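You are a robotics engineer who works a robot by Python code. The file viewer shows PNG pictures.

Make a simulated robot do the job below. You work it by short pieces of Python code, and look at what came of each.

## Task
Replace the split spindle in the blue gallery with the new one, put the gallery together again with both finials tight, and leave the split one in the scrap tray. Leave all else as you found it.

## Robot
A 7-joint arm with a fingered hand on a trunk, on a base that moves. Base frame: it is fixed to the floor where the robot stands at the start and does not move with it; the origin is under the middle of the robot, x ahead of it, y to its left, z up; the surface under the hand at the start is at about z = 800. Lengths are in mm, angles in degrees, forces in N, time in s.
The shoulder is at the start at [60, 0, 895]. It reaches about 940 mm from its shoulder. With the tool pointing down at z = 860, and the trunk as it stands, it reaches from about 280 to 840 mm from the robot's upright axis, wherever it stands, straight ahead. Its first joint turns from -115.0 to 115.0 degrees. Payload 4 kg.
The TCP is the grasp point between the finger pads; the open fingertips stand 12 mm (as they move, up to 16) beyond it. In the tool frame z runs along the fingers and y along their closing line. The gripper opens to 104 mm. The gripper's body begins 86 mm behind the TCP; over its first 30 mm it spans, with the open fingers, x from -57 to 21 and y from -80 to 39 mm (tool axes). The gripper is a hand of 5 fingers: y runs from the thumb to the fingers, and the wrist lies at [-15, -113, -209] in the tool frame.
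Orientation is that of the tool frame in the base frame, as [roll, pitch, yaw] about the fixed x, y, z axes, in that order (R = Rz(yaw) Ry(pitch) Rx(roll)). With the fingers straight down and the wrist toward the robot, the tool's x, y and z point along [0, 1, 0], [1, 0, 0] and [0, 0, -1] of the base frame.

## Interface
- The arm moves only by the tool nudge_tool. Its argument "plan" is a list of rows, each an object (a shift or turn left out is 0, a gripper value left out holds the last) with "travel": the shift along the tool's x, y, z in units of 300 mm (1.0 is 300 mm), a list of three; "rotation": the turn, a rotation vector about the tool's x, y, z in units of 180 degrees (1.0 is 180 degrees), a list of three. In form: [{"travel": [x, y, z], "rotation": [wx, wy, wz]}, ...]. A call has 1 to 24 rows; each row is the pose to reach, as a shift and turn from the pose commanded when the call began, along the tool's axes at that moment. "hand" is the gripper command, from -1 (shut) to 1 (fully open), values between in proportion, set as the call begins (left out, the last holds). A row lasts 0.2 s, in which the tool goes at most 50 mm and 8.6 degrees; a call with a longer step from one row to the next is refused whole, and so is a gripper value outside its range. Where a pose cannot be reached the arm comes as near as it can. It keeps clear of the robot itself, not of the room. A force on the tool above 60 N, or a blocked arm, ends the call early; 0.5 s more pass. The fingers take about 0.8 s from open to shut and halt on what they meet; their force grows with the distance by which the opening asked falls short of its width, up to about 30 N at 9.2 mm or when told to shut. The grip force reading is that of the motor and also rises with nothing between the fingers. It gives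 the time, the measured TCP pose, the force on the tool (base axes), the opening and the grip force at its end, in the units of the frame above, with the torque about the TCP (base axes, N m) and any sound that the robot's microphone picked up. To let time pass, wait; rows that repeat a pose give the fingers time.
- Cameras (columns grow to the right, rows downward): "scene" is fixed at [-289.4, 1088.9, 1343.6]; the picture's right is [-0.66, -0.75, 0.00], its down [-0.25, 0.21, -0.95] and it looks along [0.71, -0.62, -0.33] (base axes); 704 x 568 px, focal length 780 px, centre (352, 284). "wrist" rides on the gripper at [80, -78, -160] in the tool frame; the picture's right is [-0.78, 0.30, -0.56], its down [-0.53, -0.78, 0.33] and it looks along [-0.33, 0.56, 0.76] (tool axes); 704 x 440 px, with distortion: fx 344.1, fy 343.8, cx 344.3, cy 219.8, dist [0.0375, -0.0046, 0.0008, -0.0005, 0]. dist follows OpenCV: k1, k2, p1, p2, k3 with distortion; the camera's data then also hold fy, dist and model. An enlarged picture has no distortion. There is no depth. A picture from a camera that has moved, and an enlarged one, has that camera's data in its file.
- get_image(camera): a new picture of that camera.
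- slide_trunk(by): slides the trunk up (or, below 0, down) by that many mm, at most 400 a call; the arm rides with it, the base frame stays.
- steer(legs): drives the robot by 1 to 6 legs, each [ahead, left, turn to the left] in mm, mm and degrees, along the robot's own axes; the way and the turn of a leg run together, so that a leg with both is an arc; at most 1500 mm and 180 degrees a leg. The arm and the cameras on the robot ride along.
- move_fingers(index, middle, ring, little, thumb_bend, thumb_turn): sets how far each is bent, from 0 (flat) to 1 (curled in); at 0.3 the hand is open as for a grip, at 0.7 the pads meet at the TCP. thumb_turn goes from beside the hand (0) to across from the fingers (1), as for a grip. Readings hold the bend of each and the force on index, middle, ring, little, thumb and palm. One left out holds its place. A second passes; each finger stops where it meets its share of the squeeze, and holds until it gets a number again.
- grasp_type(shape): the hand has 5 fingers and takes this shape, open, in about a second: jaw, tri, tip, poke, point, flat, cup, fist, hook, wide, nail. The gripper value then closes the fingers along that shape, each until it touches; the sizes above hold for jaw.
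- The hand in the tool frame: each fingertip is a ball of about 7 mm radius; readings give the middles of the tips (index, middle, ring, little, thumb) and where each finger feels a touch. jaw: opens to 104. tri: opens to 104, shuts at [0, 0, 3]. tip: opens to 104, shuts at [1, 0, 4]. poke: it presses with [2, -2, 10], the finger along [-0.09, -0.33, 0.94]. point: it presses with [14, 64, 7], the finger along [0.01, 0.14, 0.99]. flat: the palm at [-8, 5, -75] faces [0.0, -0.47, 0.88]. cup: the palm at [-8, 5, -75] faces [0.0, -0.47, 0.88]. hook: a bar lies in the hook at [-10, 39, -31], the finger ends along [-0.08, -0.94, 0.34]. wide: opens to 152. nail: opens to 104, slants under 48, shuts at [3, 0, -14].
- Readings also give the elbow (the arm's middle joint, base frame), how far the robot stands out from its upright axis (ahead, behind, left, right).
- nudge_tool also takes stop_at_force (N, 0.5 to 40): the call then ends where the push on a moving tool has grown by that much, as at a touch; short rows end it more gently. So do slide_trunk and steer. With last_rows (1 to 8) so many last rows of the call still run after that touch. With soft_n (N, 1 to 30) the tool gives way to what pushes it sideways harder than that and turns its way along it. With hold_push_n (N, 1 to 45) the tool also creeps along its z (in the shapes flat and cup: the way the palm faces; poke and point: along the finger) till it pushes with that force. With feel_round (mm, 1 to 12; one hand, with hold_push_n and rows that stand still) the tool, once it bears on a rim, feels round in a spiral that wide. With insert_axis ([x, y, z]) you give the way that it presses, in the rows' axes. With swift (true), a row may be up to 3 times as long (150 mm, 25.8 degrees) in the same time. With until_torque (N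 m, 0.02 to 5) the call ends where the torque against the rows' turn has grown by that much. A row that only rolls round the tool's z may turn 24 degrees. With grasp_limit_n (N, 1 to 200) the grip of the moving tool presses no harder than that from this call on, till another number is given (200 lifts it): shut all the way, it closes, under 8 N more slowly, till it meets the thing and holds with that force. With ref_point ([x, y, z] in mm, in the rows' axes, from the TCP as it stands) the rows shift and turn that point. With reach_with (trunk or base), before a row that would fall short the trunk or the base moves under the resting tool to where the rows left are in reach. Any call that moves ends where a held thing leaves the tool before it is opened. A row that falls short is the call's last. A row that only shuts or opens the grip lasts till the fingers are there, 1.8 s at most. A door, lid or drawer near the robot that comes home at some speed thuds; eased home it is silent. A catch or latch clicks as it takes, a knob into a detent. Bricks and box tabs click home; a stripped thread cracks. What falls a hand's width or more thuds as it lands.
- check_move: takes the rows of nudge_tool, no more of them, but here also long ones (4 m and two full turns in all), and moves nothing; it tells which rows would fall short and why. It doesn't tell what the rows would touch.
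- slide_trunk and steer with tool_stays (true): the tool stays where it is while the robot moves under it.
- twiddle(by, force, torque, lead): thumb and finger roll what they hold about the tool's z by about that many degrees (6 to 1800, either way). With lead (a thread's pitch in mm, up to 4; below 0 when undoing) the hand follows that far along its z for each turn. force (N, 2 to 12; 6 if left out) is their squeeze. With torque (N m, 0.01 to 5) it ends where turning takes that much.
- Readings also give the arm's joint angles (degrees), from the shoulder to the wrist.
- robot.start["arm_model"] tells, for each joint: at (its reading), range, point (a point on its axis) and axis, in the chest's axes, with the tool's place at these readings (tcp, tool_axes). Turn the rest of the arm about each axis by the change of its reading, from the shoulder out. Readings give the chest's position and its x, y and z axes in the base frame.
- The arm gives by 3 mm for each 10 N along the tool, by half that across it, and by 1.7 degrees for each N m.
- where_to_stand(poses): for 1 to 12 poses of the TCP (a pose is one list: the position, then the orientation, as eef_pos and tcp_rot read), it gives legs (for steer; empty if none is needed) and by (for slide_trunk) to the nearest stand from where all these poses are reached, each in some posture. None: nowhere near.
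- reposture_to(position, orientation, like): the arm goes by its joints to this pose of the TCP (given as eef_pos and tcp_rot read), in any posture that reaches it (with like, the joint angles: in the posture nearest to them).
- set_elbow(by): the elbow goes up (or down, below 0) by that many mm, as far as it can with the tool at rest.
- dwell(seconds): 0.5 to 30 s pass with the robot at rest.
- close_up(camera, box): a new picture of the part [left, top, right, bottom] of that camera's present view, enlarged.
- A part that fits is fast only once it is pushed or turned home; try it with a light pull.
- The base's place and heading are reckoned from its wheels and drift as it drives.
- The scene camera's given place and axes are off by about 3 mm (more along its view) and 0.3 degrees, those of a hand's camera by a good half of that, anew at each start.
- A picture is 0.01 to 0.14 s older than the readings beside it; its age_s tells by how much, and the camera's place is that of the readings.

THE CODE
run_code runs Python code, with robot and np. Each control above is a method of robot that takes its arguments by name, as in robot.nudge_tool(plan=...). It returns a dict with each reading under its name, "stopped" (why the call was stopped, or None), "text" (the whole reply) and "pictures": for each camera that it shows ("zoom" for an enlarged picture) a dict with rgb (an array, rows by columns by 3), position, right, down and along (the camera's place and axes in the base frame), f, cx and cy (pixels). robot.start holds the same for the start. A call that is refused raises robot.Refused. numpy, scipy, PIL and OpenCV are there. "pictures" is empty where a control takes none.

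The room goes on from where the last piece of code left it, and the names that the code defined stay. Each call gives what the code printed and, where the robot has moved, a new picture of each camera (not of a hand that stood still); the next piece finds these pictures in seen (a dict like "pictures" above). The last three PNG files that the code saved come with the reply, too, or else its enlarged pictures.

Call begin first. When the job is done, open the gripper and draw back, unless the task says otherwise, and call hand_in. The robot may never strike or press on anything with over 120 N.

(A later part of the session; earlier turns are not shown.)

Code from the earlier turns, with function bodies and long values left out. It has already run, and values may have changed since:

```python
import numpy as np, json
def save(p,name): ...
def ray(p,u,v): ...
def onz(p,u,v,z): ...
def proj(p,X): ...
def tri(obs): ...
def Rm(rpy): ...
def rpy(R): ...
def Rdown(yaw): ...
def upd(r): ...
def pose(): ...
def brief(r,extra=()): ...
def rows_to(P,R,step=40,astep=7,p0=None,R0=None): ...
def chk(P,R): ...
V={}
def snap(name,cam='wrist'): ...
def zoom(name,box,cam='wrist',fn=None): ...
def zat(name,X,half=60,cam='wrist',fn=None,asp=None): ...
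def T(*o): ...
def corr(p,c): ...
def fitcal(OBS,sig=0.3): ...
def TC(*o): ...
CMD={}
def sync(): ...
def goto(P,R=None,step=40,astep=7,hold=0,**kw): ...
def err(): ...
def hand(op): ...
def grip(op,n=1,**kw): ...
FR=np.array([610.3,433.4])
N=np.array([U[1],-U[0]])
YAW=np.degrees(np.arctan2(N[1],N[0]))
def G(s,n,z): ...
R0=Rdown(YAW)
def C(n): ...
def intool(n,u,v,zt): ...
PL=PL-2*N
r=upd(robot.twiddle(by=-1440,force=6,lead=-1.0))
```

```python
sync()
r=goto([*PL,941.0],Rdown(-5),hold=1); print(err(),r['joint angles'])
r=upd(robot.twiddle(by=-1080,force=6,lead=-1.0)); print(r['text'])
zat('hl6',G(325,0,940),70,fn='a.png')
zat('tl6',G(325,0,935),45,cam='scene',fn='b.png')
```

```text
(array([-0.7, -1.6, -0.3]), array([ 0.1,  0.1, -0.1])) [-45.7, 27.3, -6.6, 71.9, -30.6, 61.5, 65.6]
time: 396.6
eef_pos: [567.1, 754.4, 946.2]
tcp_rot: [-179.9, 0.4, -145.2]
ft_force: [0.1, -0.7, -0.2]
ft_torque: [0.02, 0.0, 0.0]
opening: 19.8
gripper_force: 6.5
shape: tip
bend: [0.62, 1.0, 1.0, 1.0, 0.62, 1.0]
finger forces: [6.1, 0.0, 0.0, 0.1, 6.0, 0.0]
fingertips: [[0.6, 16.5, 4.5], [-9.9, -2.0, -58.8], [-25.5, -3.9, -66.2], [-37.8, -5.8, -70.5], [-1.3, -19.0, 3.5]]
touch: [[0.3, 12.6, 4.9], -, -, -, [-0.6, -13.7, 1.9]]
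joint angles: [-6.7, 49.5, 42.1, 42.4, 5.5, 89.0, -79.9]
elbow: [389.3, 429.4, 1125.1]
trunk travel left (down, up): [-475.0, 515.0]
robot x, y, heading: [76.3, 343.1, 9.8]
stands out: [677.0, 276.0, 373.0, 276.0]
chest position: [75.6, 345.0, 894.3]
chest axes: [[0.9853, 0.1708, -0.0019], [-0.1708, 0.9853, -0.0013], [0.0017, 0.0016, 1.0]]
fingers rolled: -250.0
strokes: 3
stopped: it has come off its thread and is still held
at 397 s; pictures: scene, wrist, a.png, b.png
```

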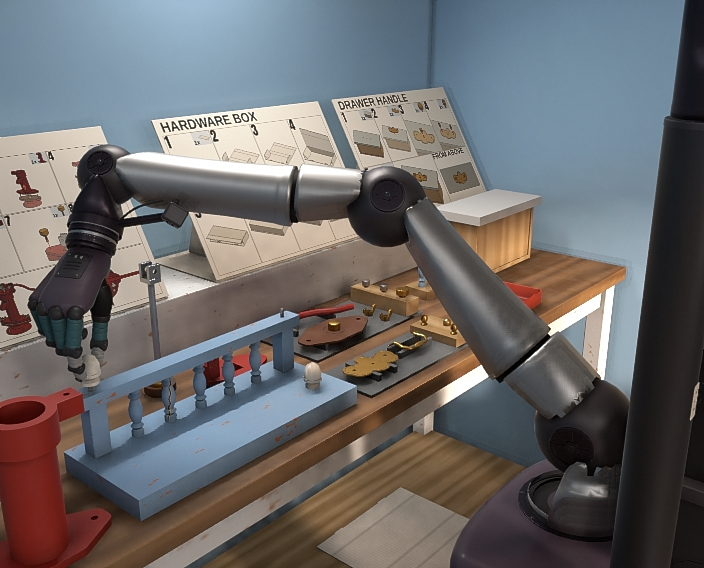

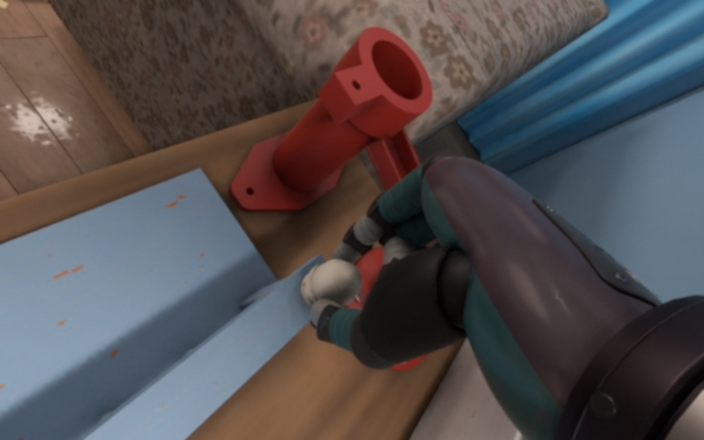

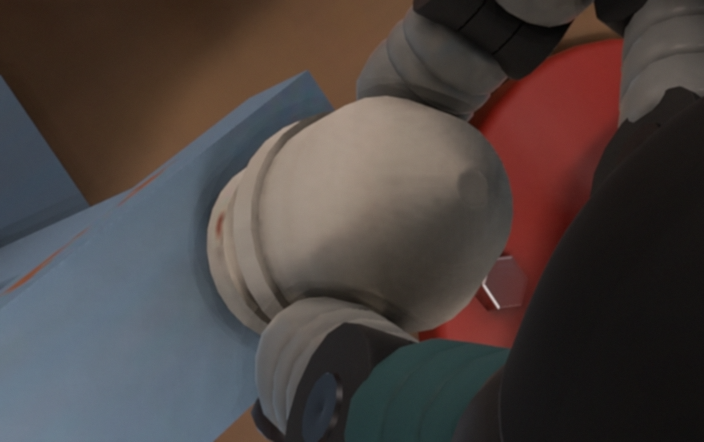

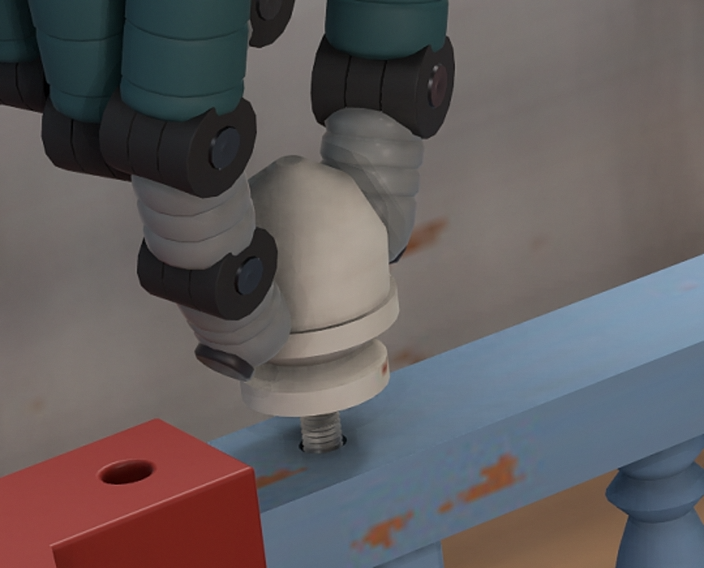

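```python
sync()
P=CMD['P'].copy()
r=goto(P+[0,0,14],step=2); brief(r,['finger forces'])
zat('tl7',G(325,0,935),35,cam='scene',fn='a.png')
r=goto(P+[0,0,45],step=10)
r=goto(G(280,-60,995),R0,step=15,astep=6); brief(r,['finger forces','joint angles'])
r=goto(G(280,-76,960),R0,step=15)
r=goto(G(280,-76,862),R0,step=12,hold=1); brief(r,['finger forces']); print(err())
r=goto(G(280,-76,850),R0,step=1,stop_at_force=1.5); brief(r,['finger forces','touch'])
zat('tl8',G(280,-76,850),45,cam='scene',fn='b.png')
zat('hl8',G(280,-76,850),70,fn='c.png')
```

```text
{'time': 398.4, 'stopped': None, 'eef_pos': [565.8, 754.9, 961.4], 'tcp_rot': [-179.9, 0.4, -145.2], 'ft_force': [0.2, -0.3, -0.2], 'ft_torque': [0.01, 0.0, 0.0], 'opening': 17.4, 'gripper_force': 14.2, 'finger forces': [13.3, 0.0, 0.0, 0.0, 13.2, 0.0]}
{'time': 404.4, 'stopped': None, 'eef_pos': [510.4, 704.2, 995.9], 'tcp_rot': [-180.0, 0.0, 98.2], 'ft_force': [0.0, 0.3, -0.3], 'ft_torque': [-0.01, 0.01, -0.06], 'opening': 17.7, 'gripper_force': 14.1, 'finger forces': [13.6, 0.0, 0.1, 0.0, 13.3, 0.1], 'joint angles': [-28.2, 11.1, 14.1, 84.5, -31.7, 59.6, 53.3]}
{'time': 408.0, 'stopped': None, 'eef_pos': [496.3, 700.4, 861.4], 'tcp_rot': [-180.0, 0.0, 98.2], 'ft_force': [0.4, -0.4, 0.2], 'ft_torque': [0.0, -0.01, -0.02], 'opening': 18.5, 'gripper_force': 13.9, 'finger forces': [13.7, 0.0, 0.1, 0.1, 13.7, 0.1]}
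(array([ 0. ,  0.2, -0.6]), array([-0. ,  0. ,  0.2]))
{'time': 410.8, 'stopped': None, 'eef_pos': [496.5, 702.4, 851.0], 'tcp_rot': [-180.0, 0.0, 98.2], 'ft_force': [0.3, 0.4, 0.2], 'ft_torque': [0.01, -0.01, 0.02], 'opening': 18.3, 'gripper_force': 14.0, 'finger forces': [14.0, 0.0, 0.0, 0.0, 14.1, 0.0], 'touch': [[0.5, 11.6, 4.1], None, None, None, [-0.1, -13.0, 1.9]]}
at 411 s; pictures: scene, wrist, a.png, b.png, c.png
```

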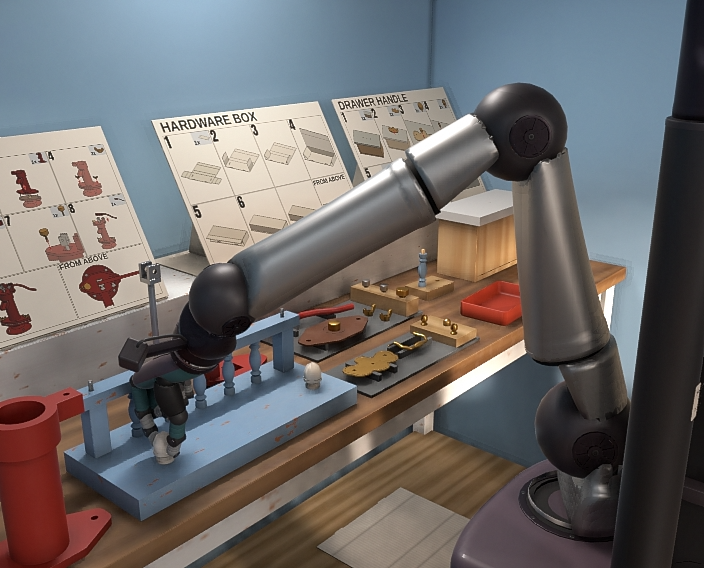

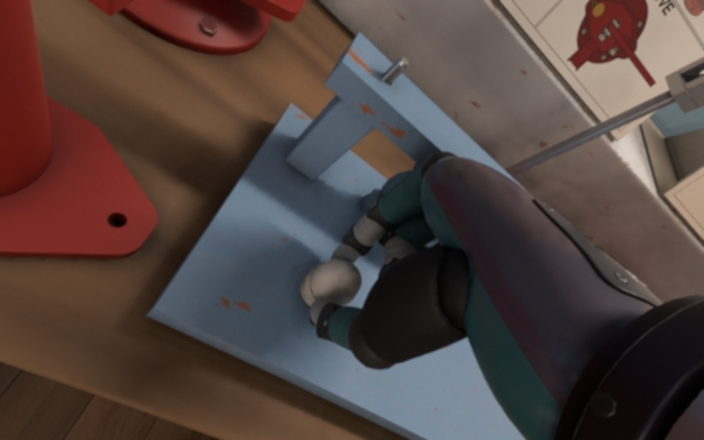

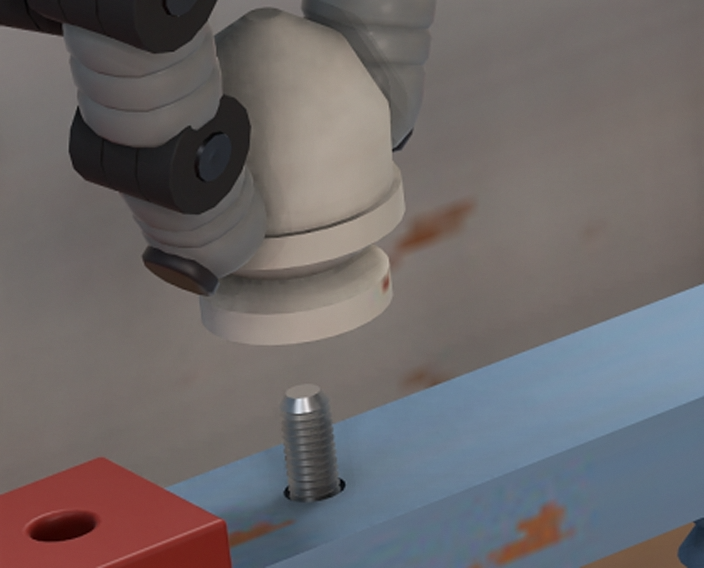

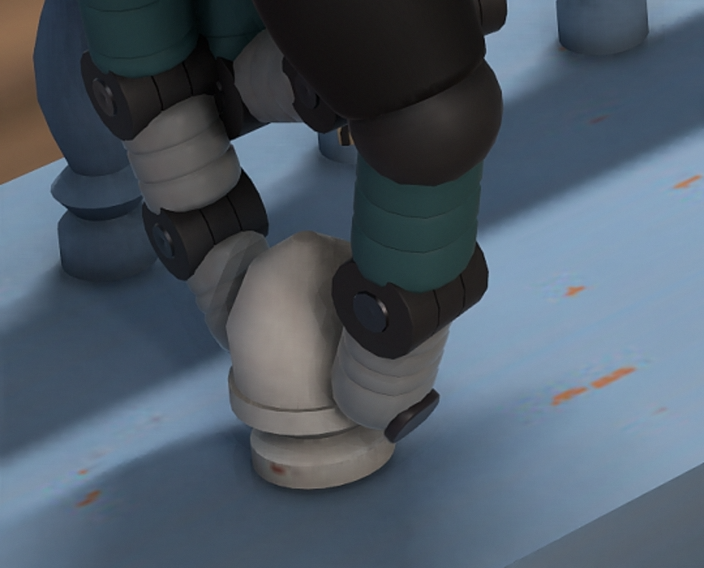

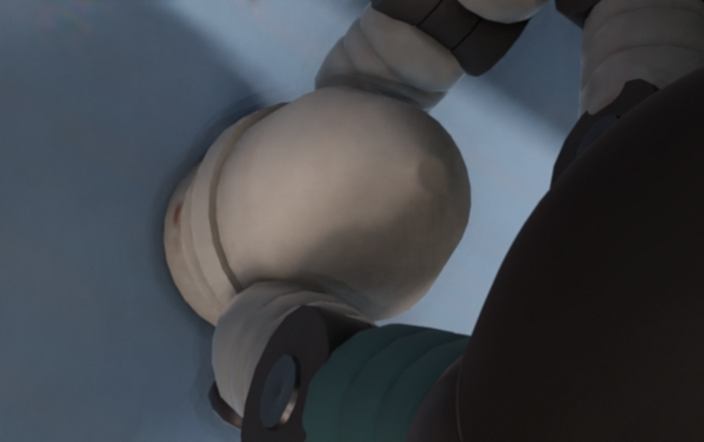

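```python
r=goto(G(280,-76,846),R0,step=0.7,stop_at_force=1.5); brief(r,['finger forces','touch'])
r=grip(0,2,grasp_limit_n=4); brief(r,['mean force'])
r=grip(36,3); brief(r,['finger forces'])
zat('fL_down',G(280,-76,850),70,fn='a.png'); PFL_down=CMD['P'].copy()
r=goto(G(280,-76,900),R0,step=8)
zat('fL_down2',G(280,-76,850),60)
zat('t10',G(280,-76,850),45,cam='scene',fn='b.png')
r=goto(G(280,-70,1000),R0,step=30)
```

```text
STOP stopped in row 3: the force on the tool changed by as much as was asked; the commanded pose now lies on the row's line, as far along as the tool got
{'time': 412.0, 'stopped': "stopped in row 3: the force on the tool changed by as much as was asked; the commanded pose now lies on the row's line, as far along as the tool got", 'eef_pos': [496.1, 702.4, 850.9], 'tcp_rot': [-180.0, 0.0, 98.2], 'ft_force': [0.1, 0.1, 1.5], 'ft_torque': [0.01, -0.02, 0.0], 'opening': 18.3, 'gripper_force': 13.9, 'finger forces': [14.4, 0.0, 0.1, 0.0, 14.1, 0.1], 'touch': [[-0.2, 12.4, 4.0], None, None, None, [-0.3, -13.1, 2.0]]}
{'time': 412.9, 'stopped': None, 'eef_pos': [495.5, 700.3, 851.4], 'tcp_rot': [-180.0, 0.0, 98.2], 'ft_force': [-0.3, 0.8, 1.1], 'ft_torque': [-0.03, 0.03, 0.02], 'opening': 17.9, 'gripper_force': 4.4, 'mean force': [0.14, 0.11, 0.61]}
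{'time': 414.5, 'stopped': None, 'eef_pos': [495.5, 700.3, 851.1], 'tcp_rot': [-180.0, 0.0, 98.2], 'ft_force': [-0.8, 0.4, -0.4], 'ft_torque': [0.04, 0.01, -0.01], 'opening': 36.8, 'gripper_force': 0.1, 'finger forces': [0.0, 0.1, 0.0, 0.1, 0.0, 0.1]}
at 418 s; pictures: scene, wrist, a.png, b.png
```

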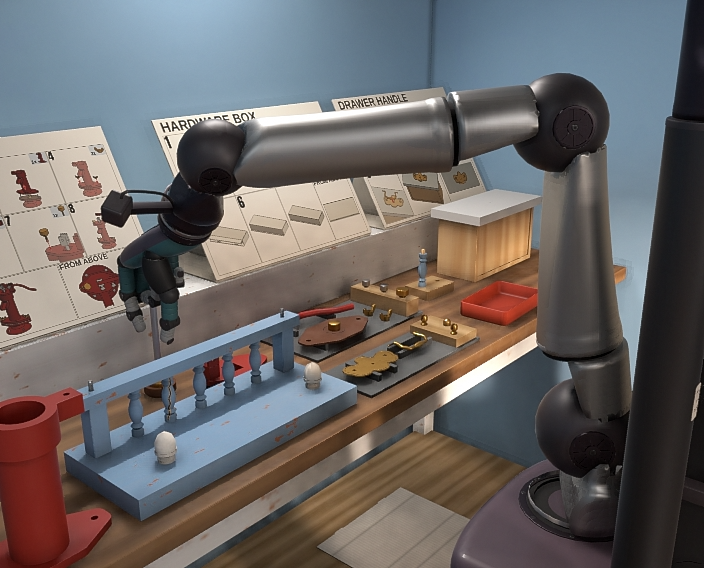

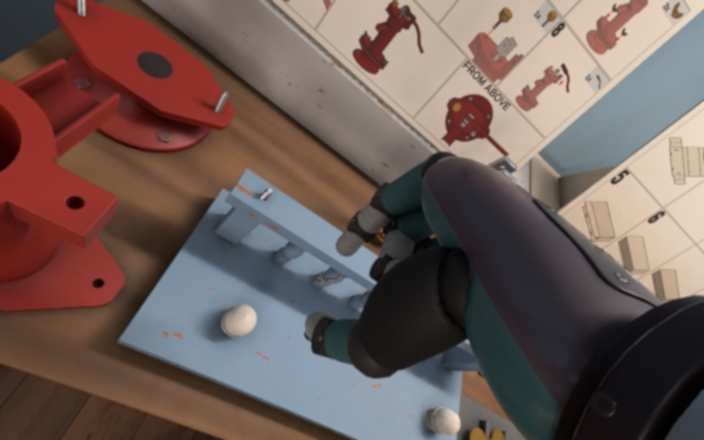

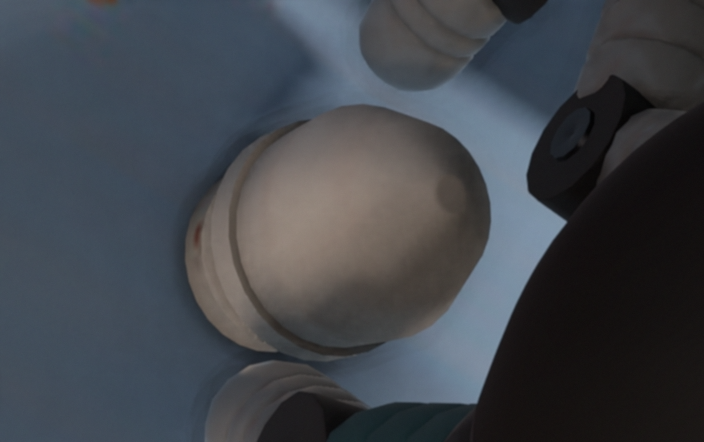

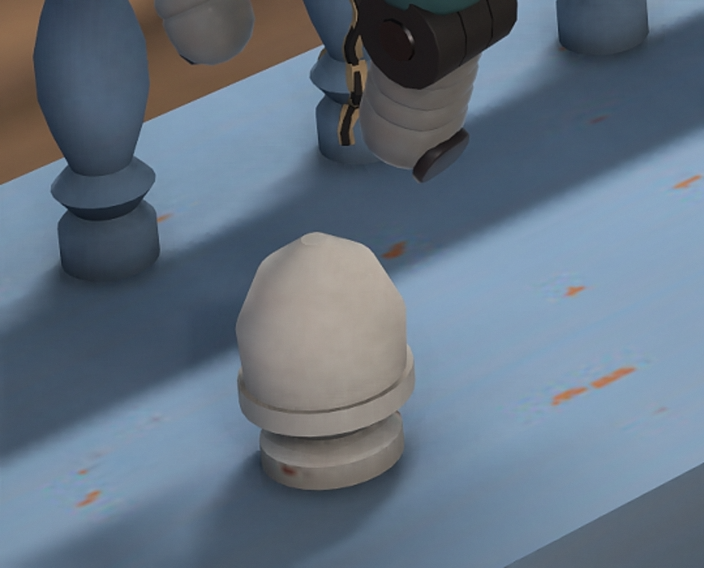

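```python
PFR_down=G(20,-76,851.5)
FL=np.array([566.1,755.3]); U=(FL-FR)/np.linalg.norm(FL-FR); N=np.array([U[1],-U[0]]); YAW=np.degrees(np.arctan2(N[1],N[0])); R0=Rdown(YAW); L=np.linalg.norm(FL-FR); print(YAW,L)
BOXL=[60,360,130,417]; BOXR=[250,290,320,347]; BOXA=[60,280,320,490]
zoom('refL',BOXL,'scene','a.png'); zoom('refR',BOXR,'scene','b.png'); zoom('refA',BOXA,'scene')
r=goto(G(L/2,-30,1000),R0)
r=upd(robot.grasp_type(shape='tri')); brief(r,['fingertips'])
r=grip(27,3); brief(r,['fingertips'])
r=grip(50,3); brief(r,['fingertips'])
r=goto(G(L/2,0,950),R0,hold=1); print(err())
zat('r1',G(L/2,0,915),110,fn='c.png')
```

```text
7.818376488093518 324.9203748612881
{'time': 420.1, 'stopped': None, 'eef_pos': [557.1, 588.5, 998.4], 'tcp_rot': [-179.9, 0.0, 97.8], 'ft_force': [0.2, -0.6, 0.0], 'ft_torque': [-0.01, 0.01, 0.0], 'opening': 101.9, 'gripper_force': 0.1, 'fingertips': [[7.8, 56.7, 2.7], [-8.7, 55.4, 4.9], [-24.7, -7.6, -54.7], [-37.3, -8.7, -61.9], [0.0, -58.5, 2.6]]}
{'time': 421.9, 'stopped': None, 'eef_pos': [557.1, 588.5, 998.4], 'tcp_rot': [-179.9, 0.0, 97.8], 'ft_force': [0.0, -0.6, 0.3], 'ft_torque': [0.03, -0.01, 0.01], 'opening': 26.3, 'gripper_force': 0.0, 'fingertips': [[9.6, 19.8, 4.1], [-9.6, 19.4, 3.9], [-24.7, -7.6, -54.7], [-37.3, -8.7, -61.9], [0.1, -22.6, 3.5]]}
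{'time': 423.1, 'stopped': None, 'eef_pos': [557.1, 588.5, 998.4], 'tcp_rot': [-179.9, 0.0, 97.8], 'ft_force': [-0.1, 0.6, -0.4], 'ft_torque': [0.01, 0.01, -0.02], 'opening': 48.3, 'gripper_force': 0.0, 'fingertips': [[9.0, 32.1, 3.8], [-9.3, 33.0, 4.0], [-24.7, -7.6, -54.7], [-37.3, -8.7, -61.9], [0.5, -33.6, 3.2]]}
(array([-1.2, -0.9,  0.3]), array([-0. ,  0.2, -0. ]))
at 424 s; pictures: scene, wrist, a.png, b.png, c.png
```

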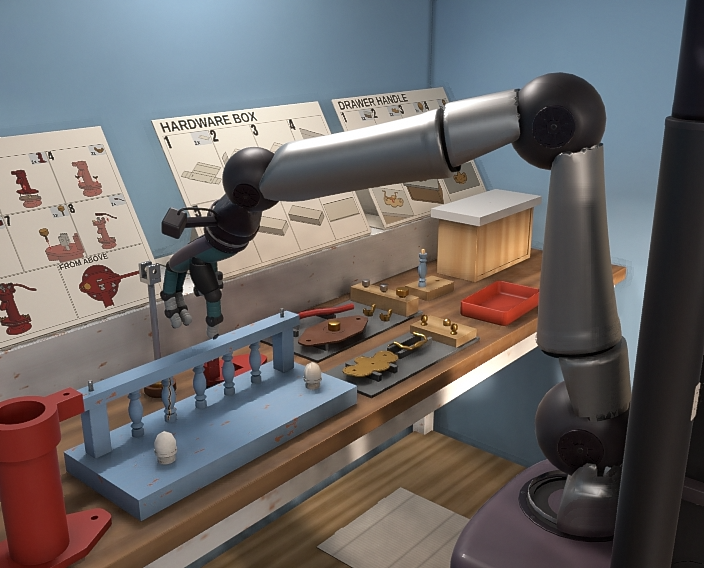

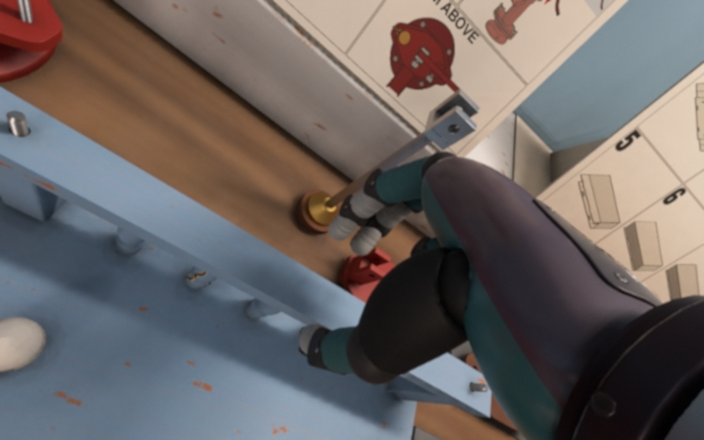

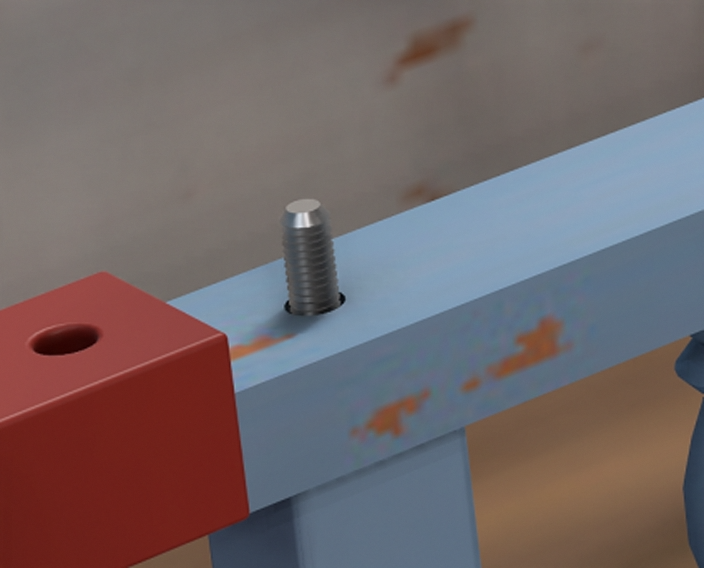

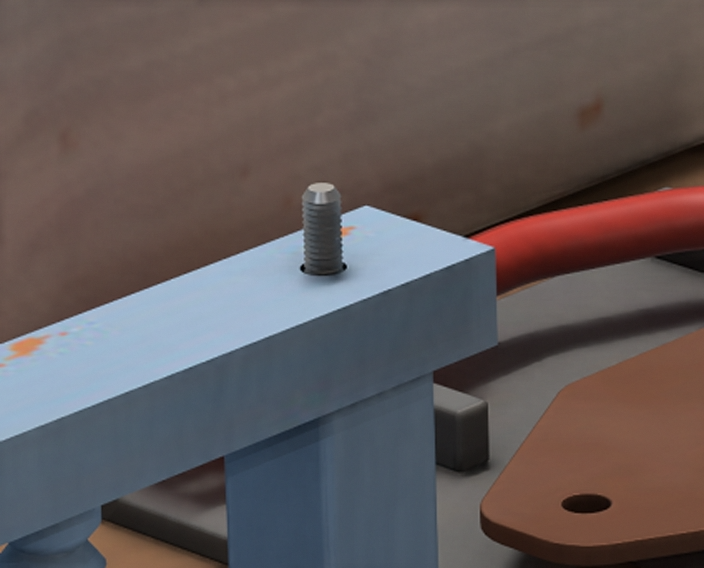

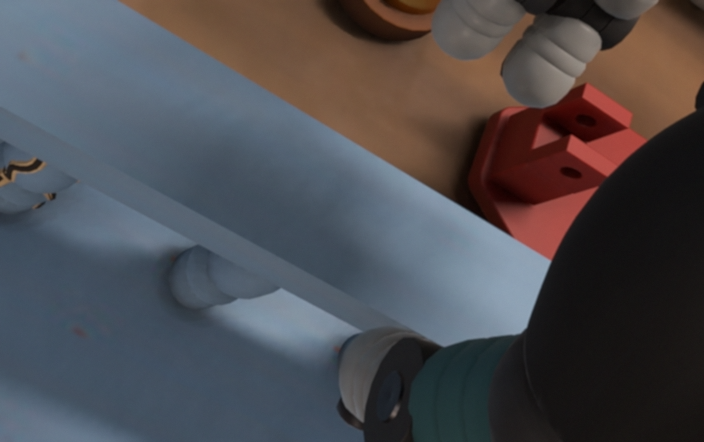

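```python
r=goto(G(L/2,0,910.5),R0,step=10,hold=2); print(err())
snap('r2')
r=grip(0,3,grasp_limit_n=10); brief(r,['fingertips','finger forces','touch','mean force'])
snap('r3')
zat('r3z',G(L/2,0,910),90,fn='a.png')
zat('tr3',G(L/2,0,910),50,cam='scene',fn='b.png')
```

```text
(array([-2.6, -1.5, -0.5]), array([-0.1,  0.2, -0. ]))
{'time': 427.6, 'stopped': None, 'eef_pos': [587.2, 592.6, 911.5], 'tcp_rot': [-179.9, 0.0, 97.8], 'ft_force': [-0.4, -0.8, 0.4], 'ft_torque': [-0.03, 0.0, 0.0], 'opening': 22.7, 'gripper_force': 10.6, 'fingertips': [[9.2, 18.6, 3.6], [-7.8, 19.7, 3.3], [-25.1, -6.7, -62.3], [-36.3, -7.2, -67.9], [0.1, -19.1, 3.3]], 'finger forces': [4.2, 5.5, 0.0, 0.1, 9.1, 0.0], 'touch': [[8.7, 13.3, 4.0], [-8.4, 13.8, 3.4], None, None, [0.6, -14.0, 2.7]], 'mean force': [0.67, -0.23, -0.14]}
at 428 s; pictures: scene, wrist, a.png, b.png
```

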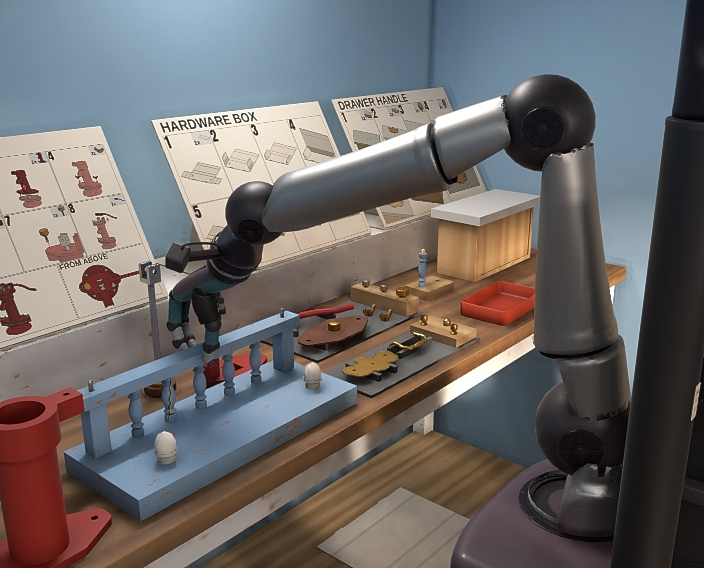

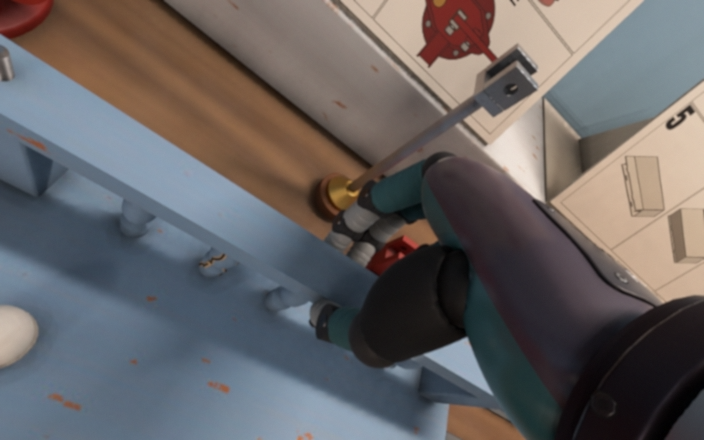

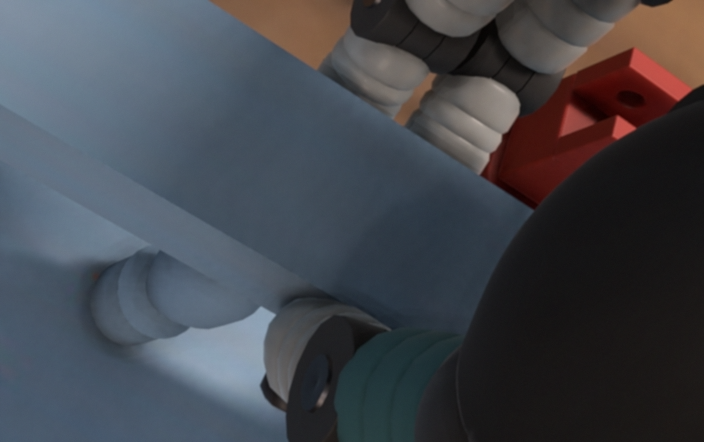

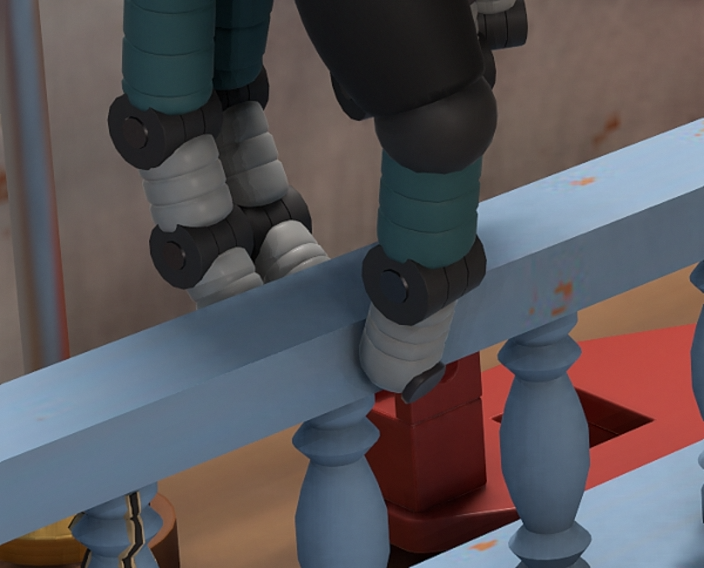

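```python
r=grip(0,3,grasp_limit_n=18); brief(r,['fingertips','finger forces','mean force'])
snap('r4'); zoom('r4L',[0,10,160,110]); 
RAILP=CMD['P'].copy()
r=goto(RAILP+[0,0,8],R0,step=1,stop_at_force=6); brief(r,['finger forces'])
r=upd(robot.dwell(seconds=1)); brief(r,['mean force'])
zoom('uL',BOXL,'scene','a.png'); zoom('uR',BOXR,'scene','b.png'); zoom('uA',BOXA,'scene','c.png')
```

```text
{'time': 428.3, 'stopped': None, 'eef_pos': [587.1, 592.9, 911.5], 'tcp_rot': [-179.9, 0.0, 97.8], 'ft_force': [-0.5, 0.8, 0.1], 'ft_torque': [-0.02, -0.03, 0.07], 'opening': 22.1, 'gripper_force': 17.9, 'fingertips': [[9.2, 18.6, 3.6], [-9.4, 19.6, 3.8], [-25.6, -5.4, -65.0], [-36.8, -5.0, -70.7], [0.0, -18.0, 3.3]], 'finger forces': [8.2, 9.3, 0.0, 0.0, 16.9, 0.0], 'mean force': [0.39, -0.01, -0.17]}
{'time': 430.3, 'stopped': None, 'eef_pos': [587.0, 592.6, 918.1], 'tcp_rot': [-179.9, 0.0, 97.8], 'ft_force': [0.8, 0.0, -1.5], 'ft_torque': [0.02, 0.02, 0.07], 'opening': 22.3, 'gripper_force': 17.4, 'finger forces': [7.9, 10.0, 0.0, 0.0, 17.7, 0.0]}
{'time': 431.3, 'stopped': None, 'eef_pos': [588.1, 593.3, 918.0], 'tcp_rot': [-179.8, 0.0, 97.8], 'ft_force': [-0.2, 0.0, -1.3], 'ft_torque': [0.05, 0.02, 0.03], 'opening': 22.4, 'gripper_force': 18.0, 'mean force': [0.16, -0.12, -0.81]}
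at 431 s; pictures: scene, wrist, a.png, b.png, c.png
```

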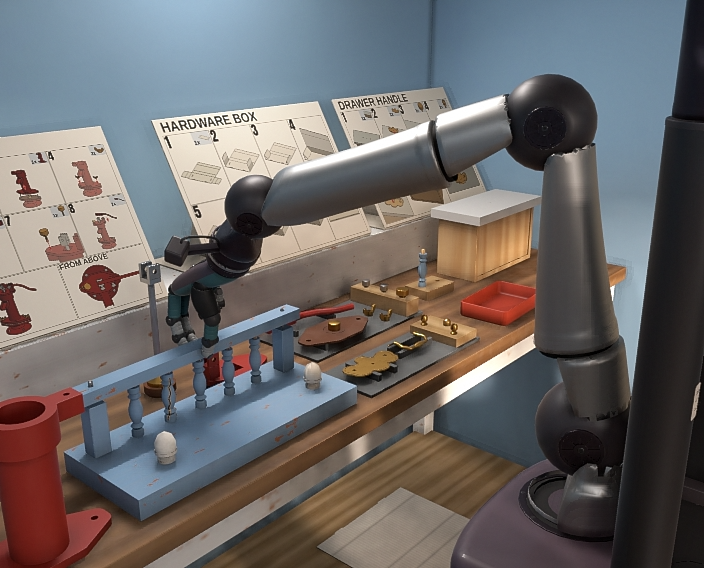

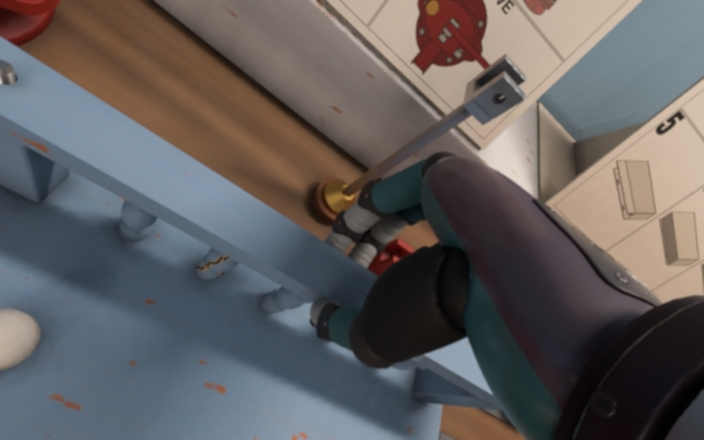

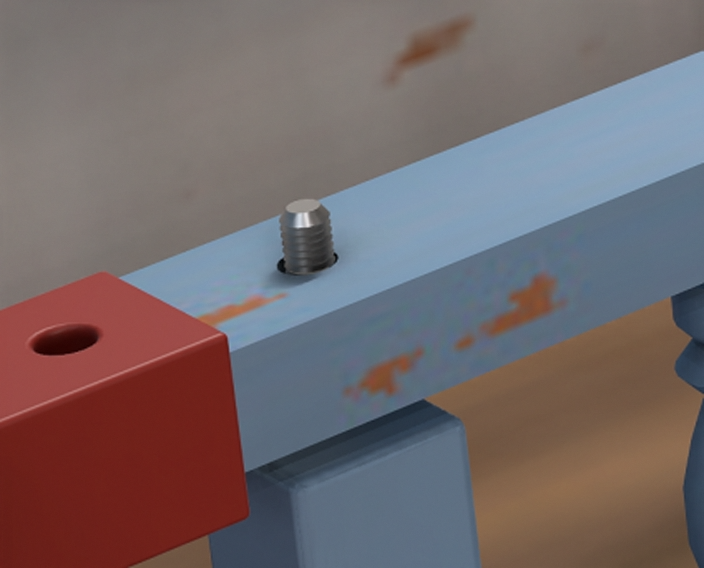

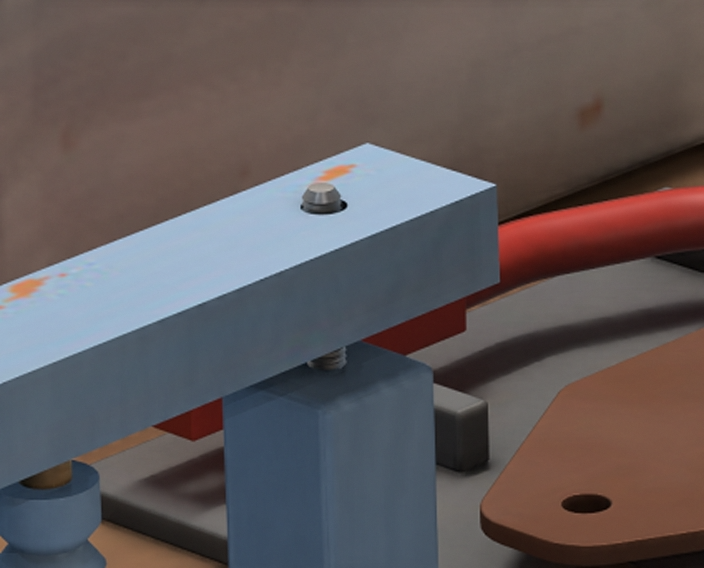

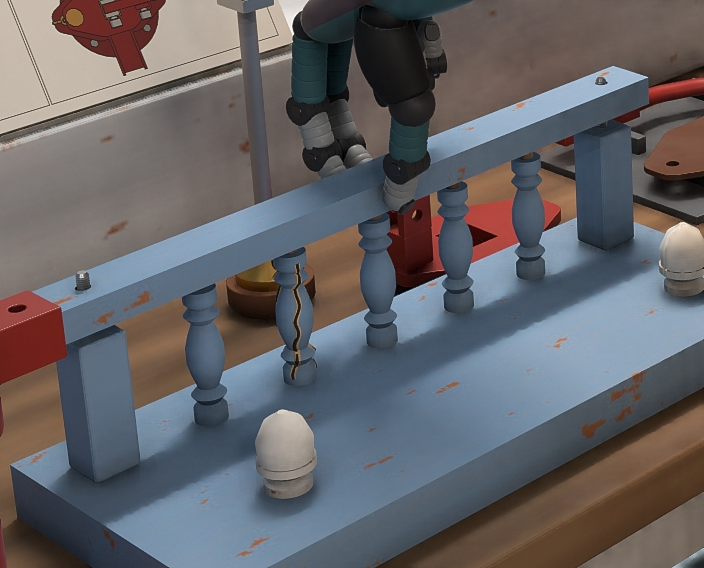

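```python
r=goto(RAILP+[0,0,23],R0,step=1,stop_at_force=5); brief(r,['finger forces'])
zoom('u2L',BOXL,'scene'); zoom('u2R',BOXR,'scene'); snap('r5')
if not r['stopped']:
    r=goto(RAILP+[0,0,42],R0,step=1,stop_at_force=5); brief(r,['finger forces'])
r=upd(robot.dwell(seconds=1)); brief(r,['mean force'])
zoom('u3L',BOXL,'scene','a.png'); zoom('u3R',BOXR,'scene','b.png'); zoom('u3A',BOXA,'scene','c.png'); snap('r6')
```

```text
{'time': 434.6, 'stopped': None, 'eef_pos': [588.0, 592.7, 933.6], 'tcp_rot': [-179.8, 0.0, 97.8], 'ft_force': [0.2, 0.6, -0.6], 'ft_torque': [-0.01, 0.0, 0.05], 'opening': 22.5, 'gripper_force': 17.7, 'finger forces': [8.0, 10.2, 0.1, 0.0, 17.9, 0.1]}
{'time': 438.6, 'stopped': None, 'eef_pos': [588.0, 594.4, 952.2], 'tcp_rot': [-179.9, 0.0, 97.8], 'ft_force': [0.3, -0.2, -0.3], 'ft_torque': [0.0, 0.0, 0.0], 'opening': 21.7, 'gripper_force': 17.9, 'finger forces': [7.7, 9.6, 0.0, 0.0, 17.2, 0.1]}
{'time': 439.6, 'stopped': None, 'eef_pos': [588.0, 594.4, 952.3], 'tcp_rot': [-179.9, 0.0, 97.8], 'ft_force': [-0.1, 0.1, -0.9], 'ft_torque': [-0.01, 0.03, 0.05], 'opening': 21.4, 'gripper_force': 17.5, 'mean force': [0.09, -0.06, -1.0]}
at 440 s; pictures: scene, wrist, a.png, b.png, c.png
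```

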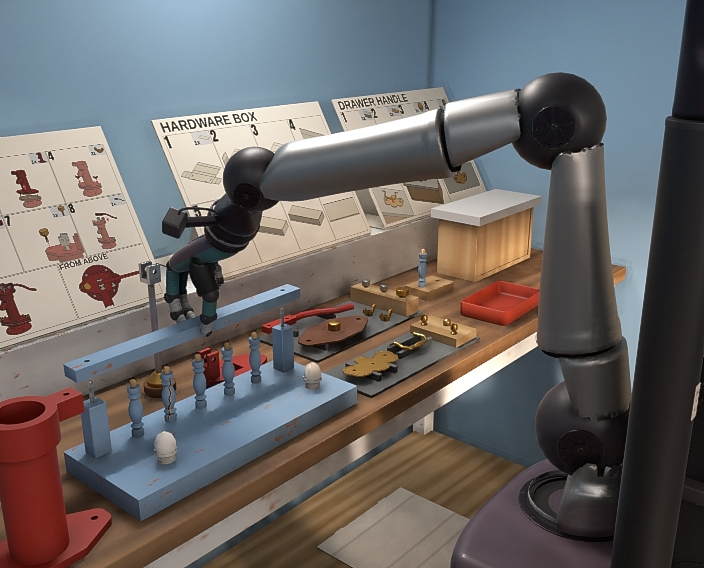

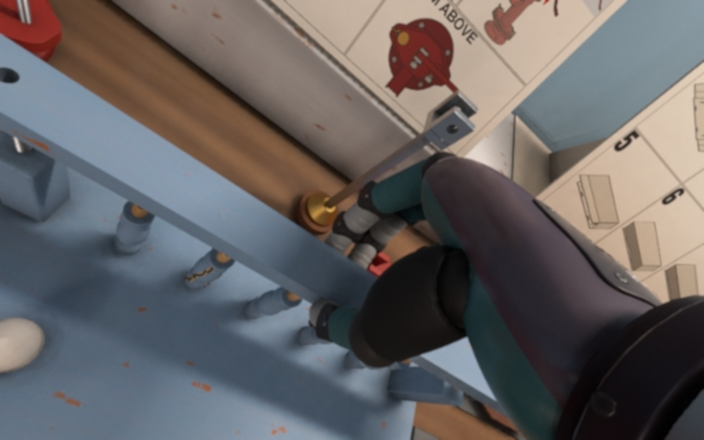

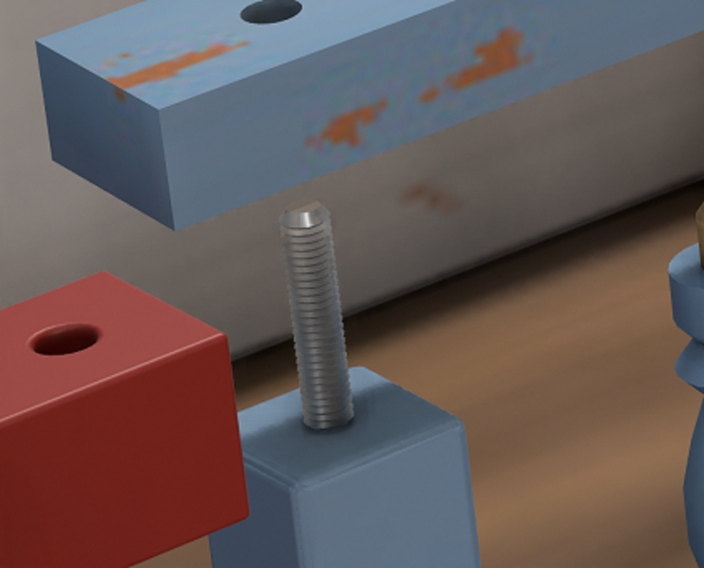

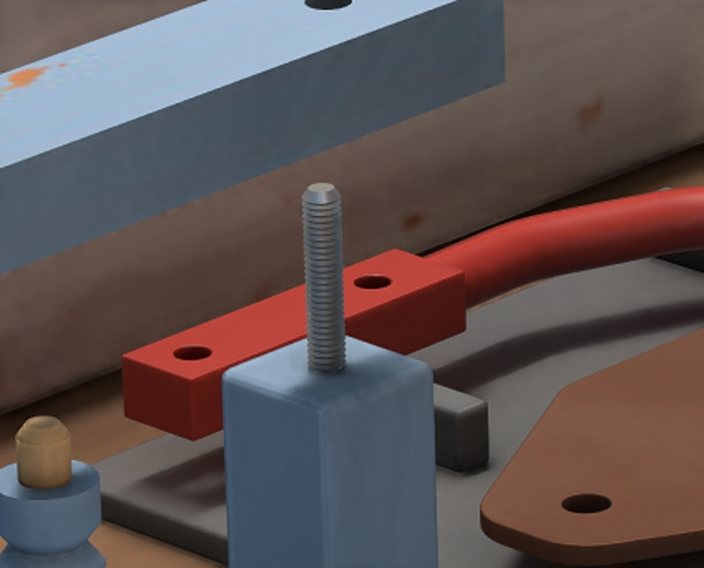

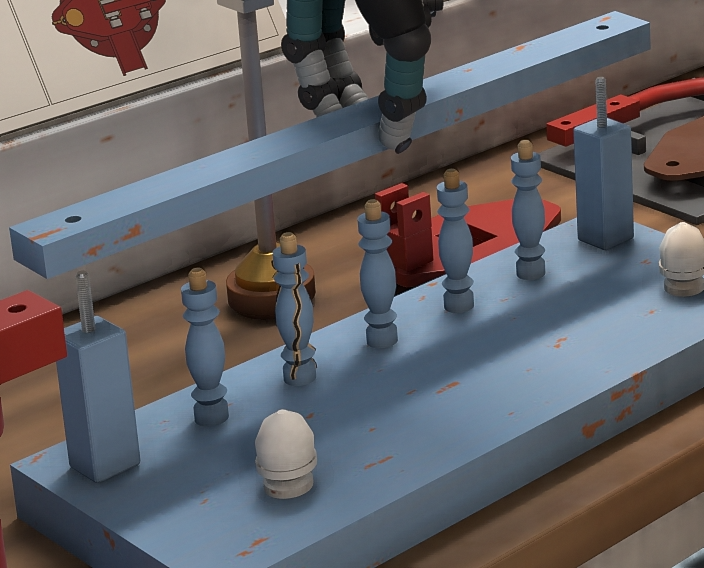

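```python
def SN(X): d=np.array(X[:2])-FR; return np.array([d@U,d@N,X[2]])
ZA=828
print('front right',SN(onz(C('g2'),207,374,ZA)),'front edge',SN(onz(C('g2'),0,290,ZA)),SN(onz(C('g1'),0,295,ZA)),SN(onz(C('g9'),69,291,ZA)))
print('finR',SN(onz(C('fR_down'),470,197,ZA+38)),'finL',SN(onz(C('fL_down'),450,192,ZA+38)))
zoom('u3Lw',[60,340,130,397],'scene'); zoom('u3Rw',[250,275,320,332],'scene'); zoom('r6L',[0,40,200,165])
r=goto(RAILP+[0,0,50],R0,step=4)
r=goto(G(L/2,-108,955),R0,step=12); 
r=goto(G(L/2,-108,895),R0,step=10,hold=1); brief(r,['finger forces']); print(err())
snap('r7'); zoom('u4',[60,330,380,530],'scene','a.png')
```

```text
front right [ -27.9 -126.1  828. ] front edge [ 131.7 -127.6  828. ] [ 294.4 -126.8  828. ] [ 354.1 -125.3  828. ]
finR [ 15. -75. 866.] finL [277.6 -76.4 866. ]
{'time': 444.8, 'stopped': None, 'eef_pos': [478.1, 579.2, 894.3], 'tcp_rot': [-179.9, 0.0, 97.8], 'ft_force': [0.1, 0.0, -1.7], 'ft_torque': [-0.04, 0.02, -0.01], 'opening': 21.4, 'gripper_force': 17.8, 'finger forces': [7.2, 9.8, 0.0, 0.0, 17.0, 0.0]}
(array([-3.1, -0.5, -0.7]), array([-0. ,  0.1, -0. ]))
at 445 s; pictures: scene, wrist, a.png
```

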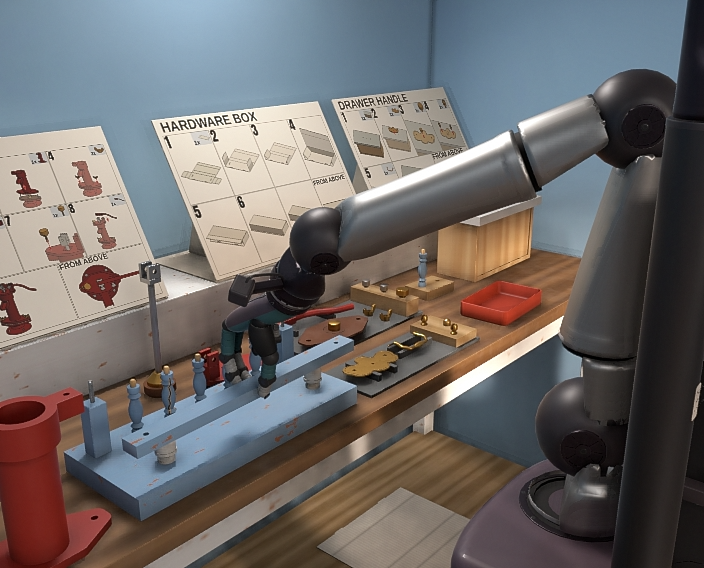

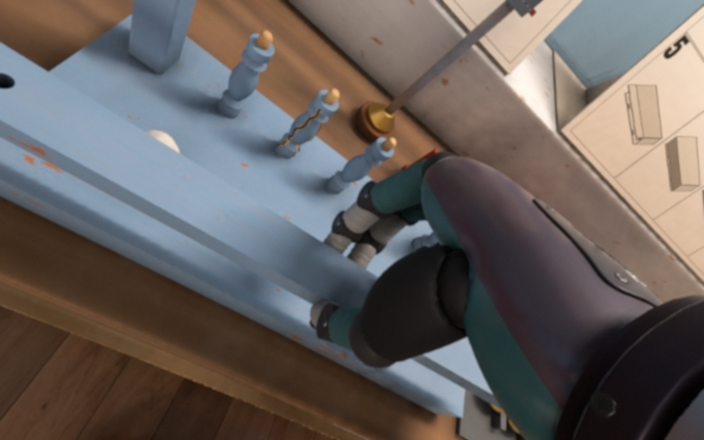

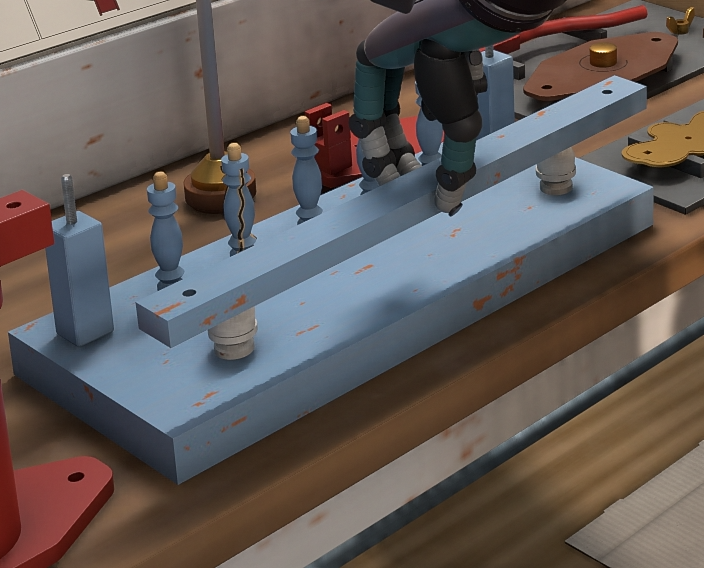

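```python
r=goto(G(L/2,-107.5,852),R0,step=4,stop_at_force=3); brief(r,['finger forces']); print(err())
zoom('u5',[100,350,380,530],'scene','a.png')
if not r['stopped']:
    r=goto(G(L/2,-107.5,837),R0,step=0.8,stop_at_force=2.5); brief(r,['finger forces'])
    r=upd(robot.dwell(seconds=1)); brief(r,['mean force'])
zoom('u6',[100,350,380,530],'scene','b.png'); snap('r8')
```

```text
{'time': 447.5, 'stopped': None, 'eef_pos': [480.0, 578.8, 851.2], 'tcp_rot': [-179.9, 0.1, 97.8], 'ft_force': [0.0, 0.2, -1.7], 'ft_torque': [-0.01, 0.02, 0.01], 'opening': 21.4, 'gripper_force': 18.0, 'finger forces': [7.5, 9.3, 0.0, 0.1, 16.8, 0.0]}
(array([-1.7, -0.9, -0.8]), array([-0.1,  0.1, -0. ]))
STOP stopped in row 18: the force on the tool changed by as much as was asked; the commanded pose now lies on the row's line, as far along as the tool got
{'time': 451.7, 'stopped': "stopped in row 18: the force on the tool changed by as much as was asked; the commanded pose now lies on the row's line, as far along as the tool got", 'eef_pos': [480.0, 578.0, 840.2], 'tcp_rot': [-179.8, 0.0, 97.8], 'ft_force': [0.1, 1.0, 0.3], 'ft_torque': [0.03, -0.01, 0.01], 'opening': 21.3, 'gripper_force': 17.7, 'finger forces': [7.7, 9.3, 0.0, 0.0, 16.9, 0.0]}
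{'time': 452.7, 'stopped': None, 'eef_pos': [480.0, 578.1, 840.2], 'tcp_rot': [-179.9, 0.0, 97.8], 'ft_force': [0.0, 0.2, -0.3], 'ft_torque': [0.0, -0.01, 0.01], 'opening': 21.3, 'gripper_force': 17.7, 'mean force': [0.2, -0.15, -0.22]}
at 453 s; pictures: scene, wrist, a.png, b.png
```

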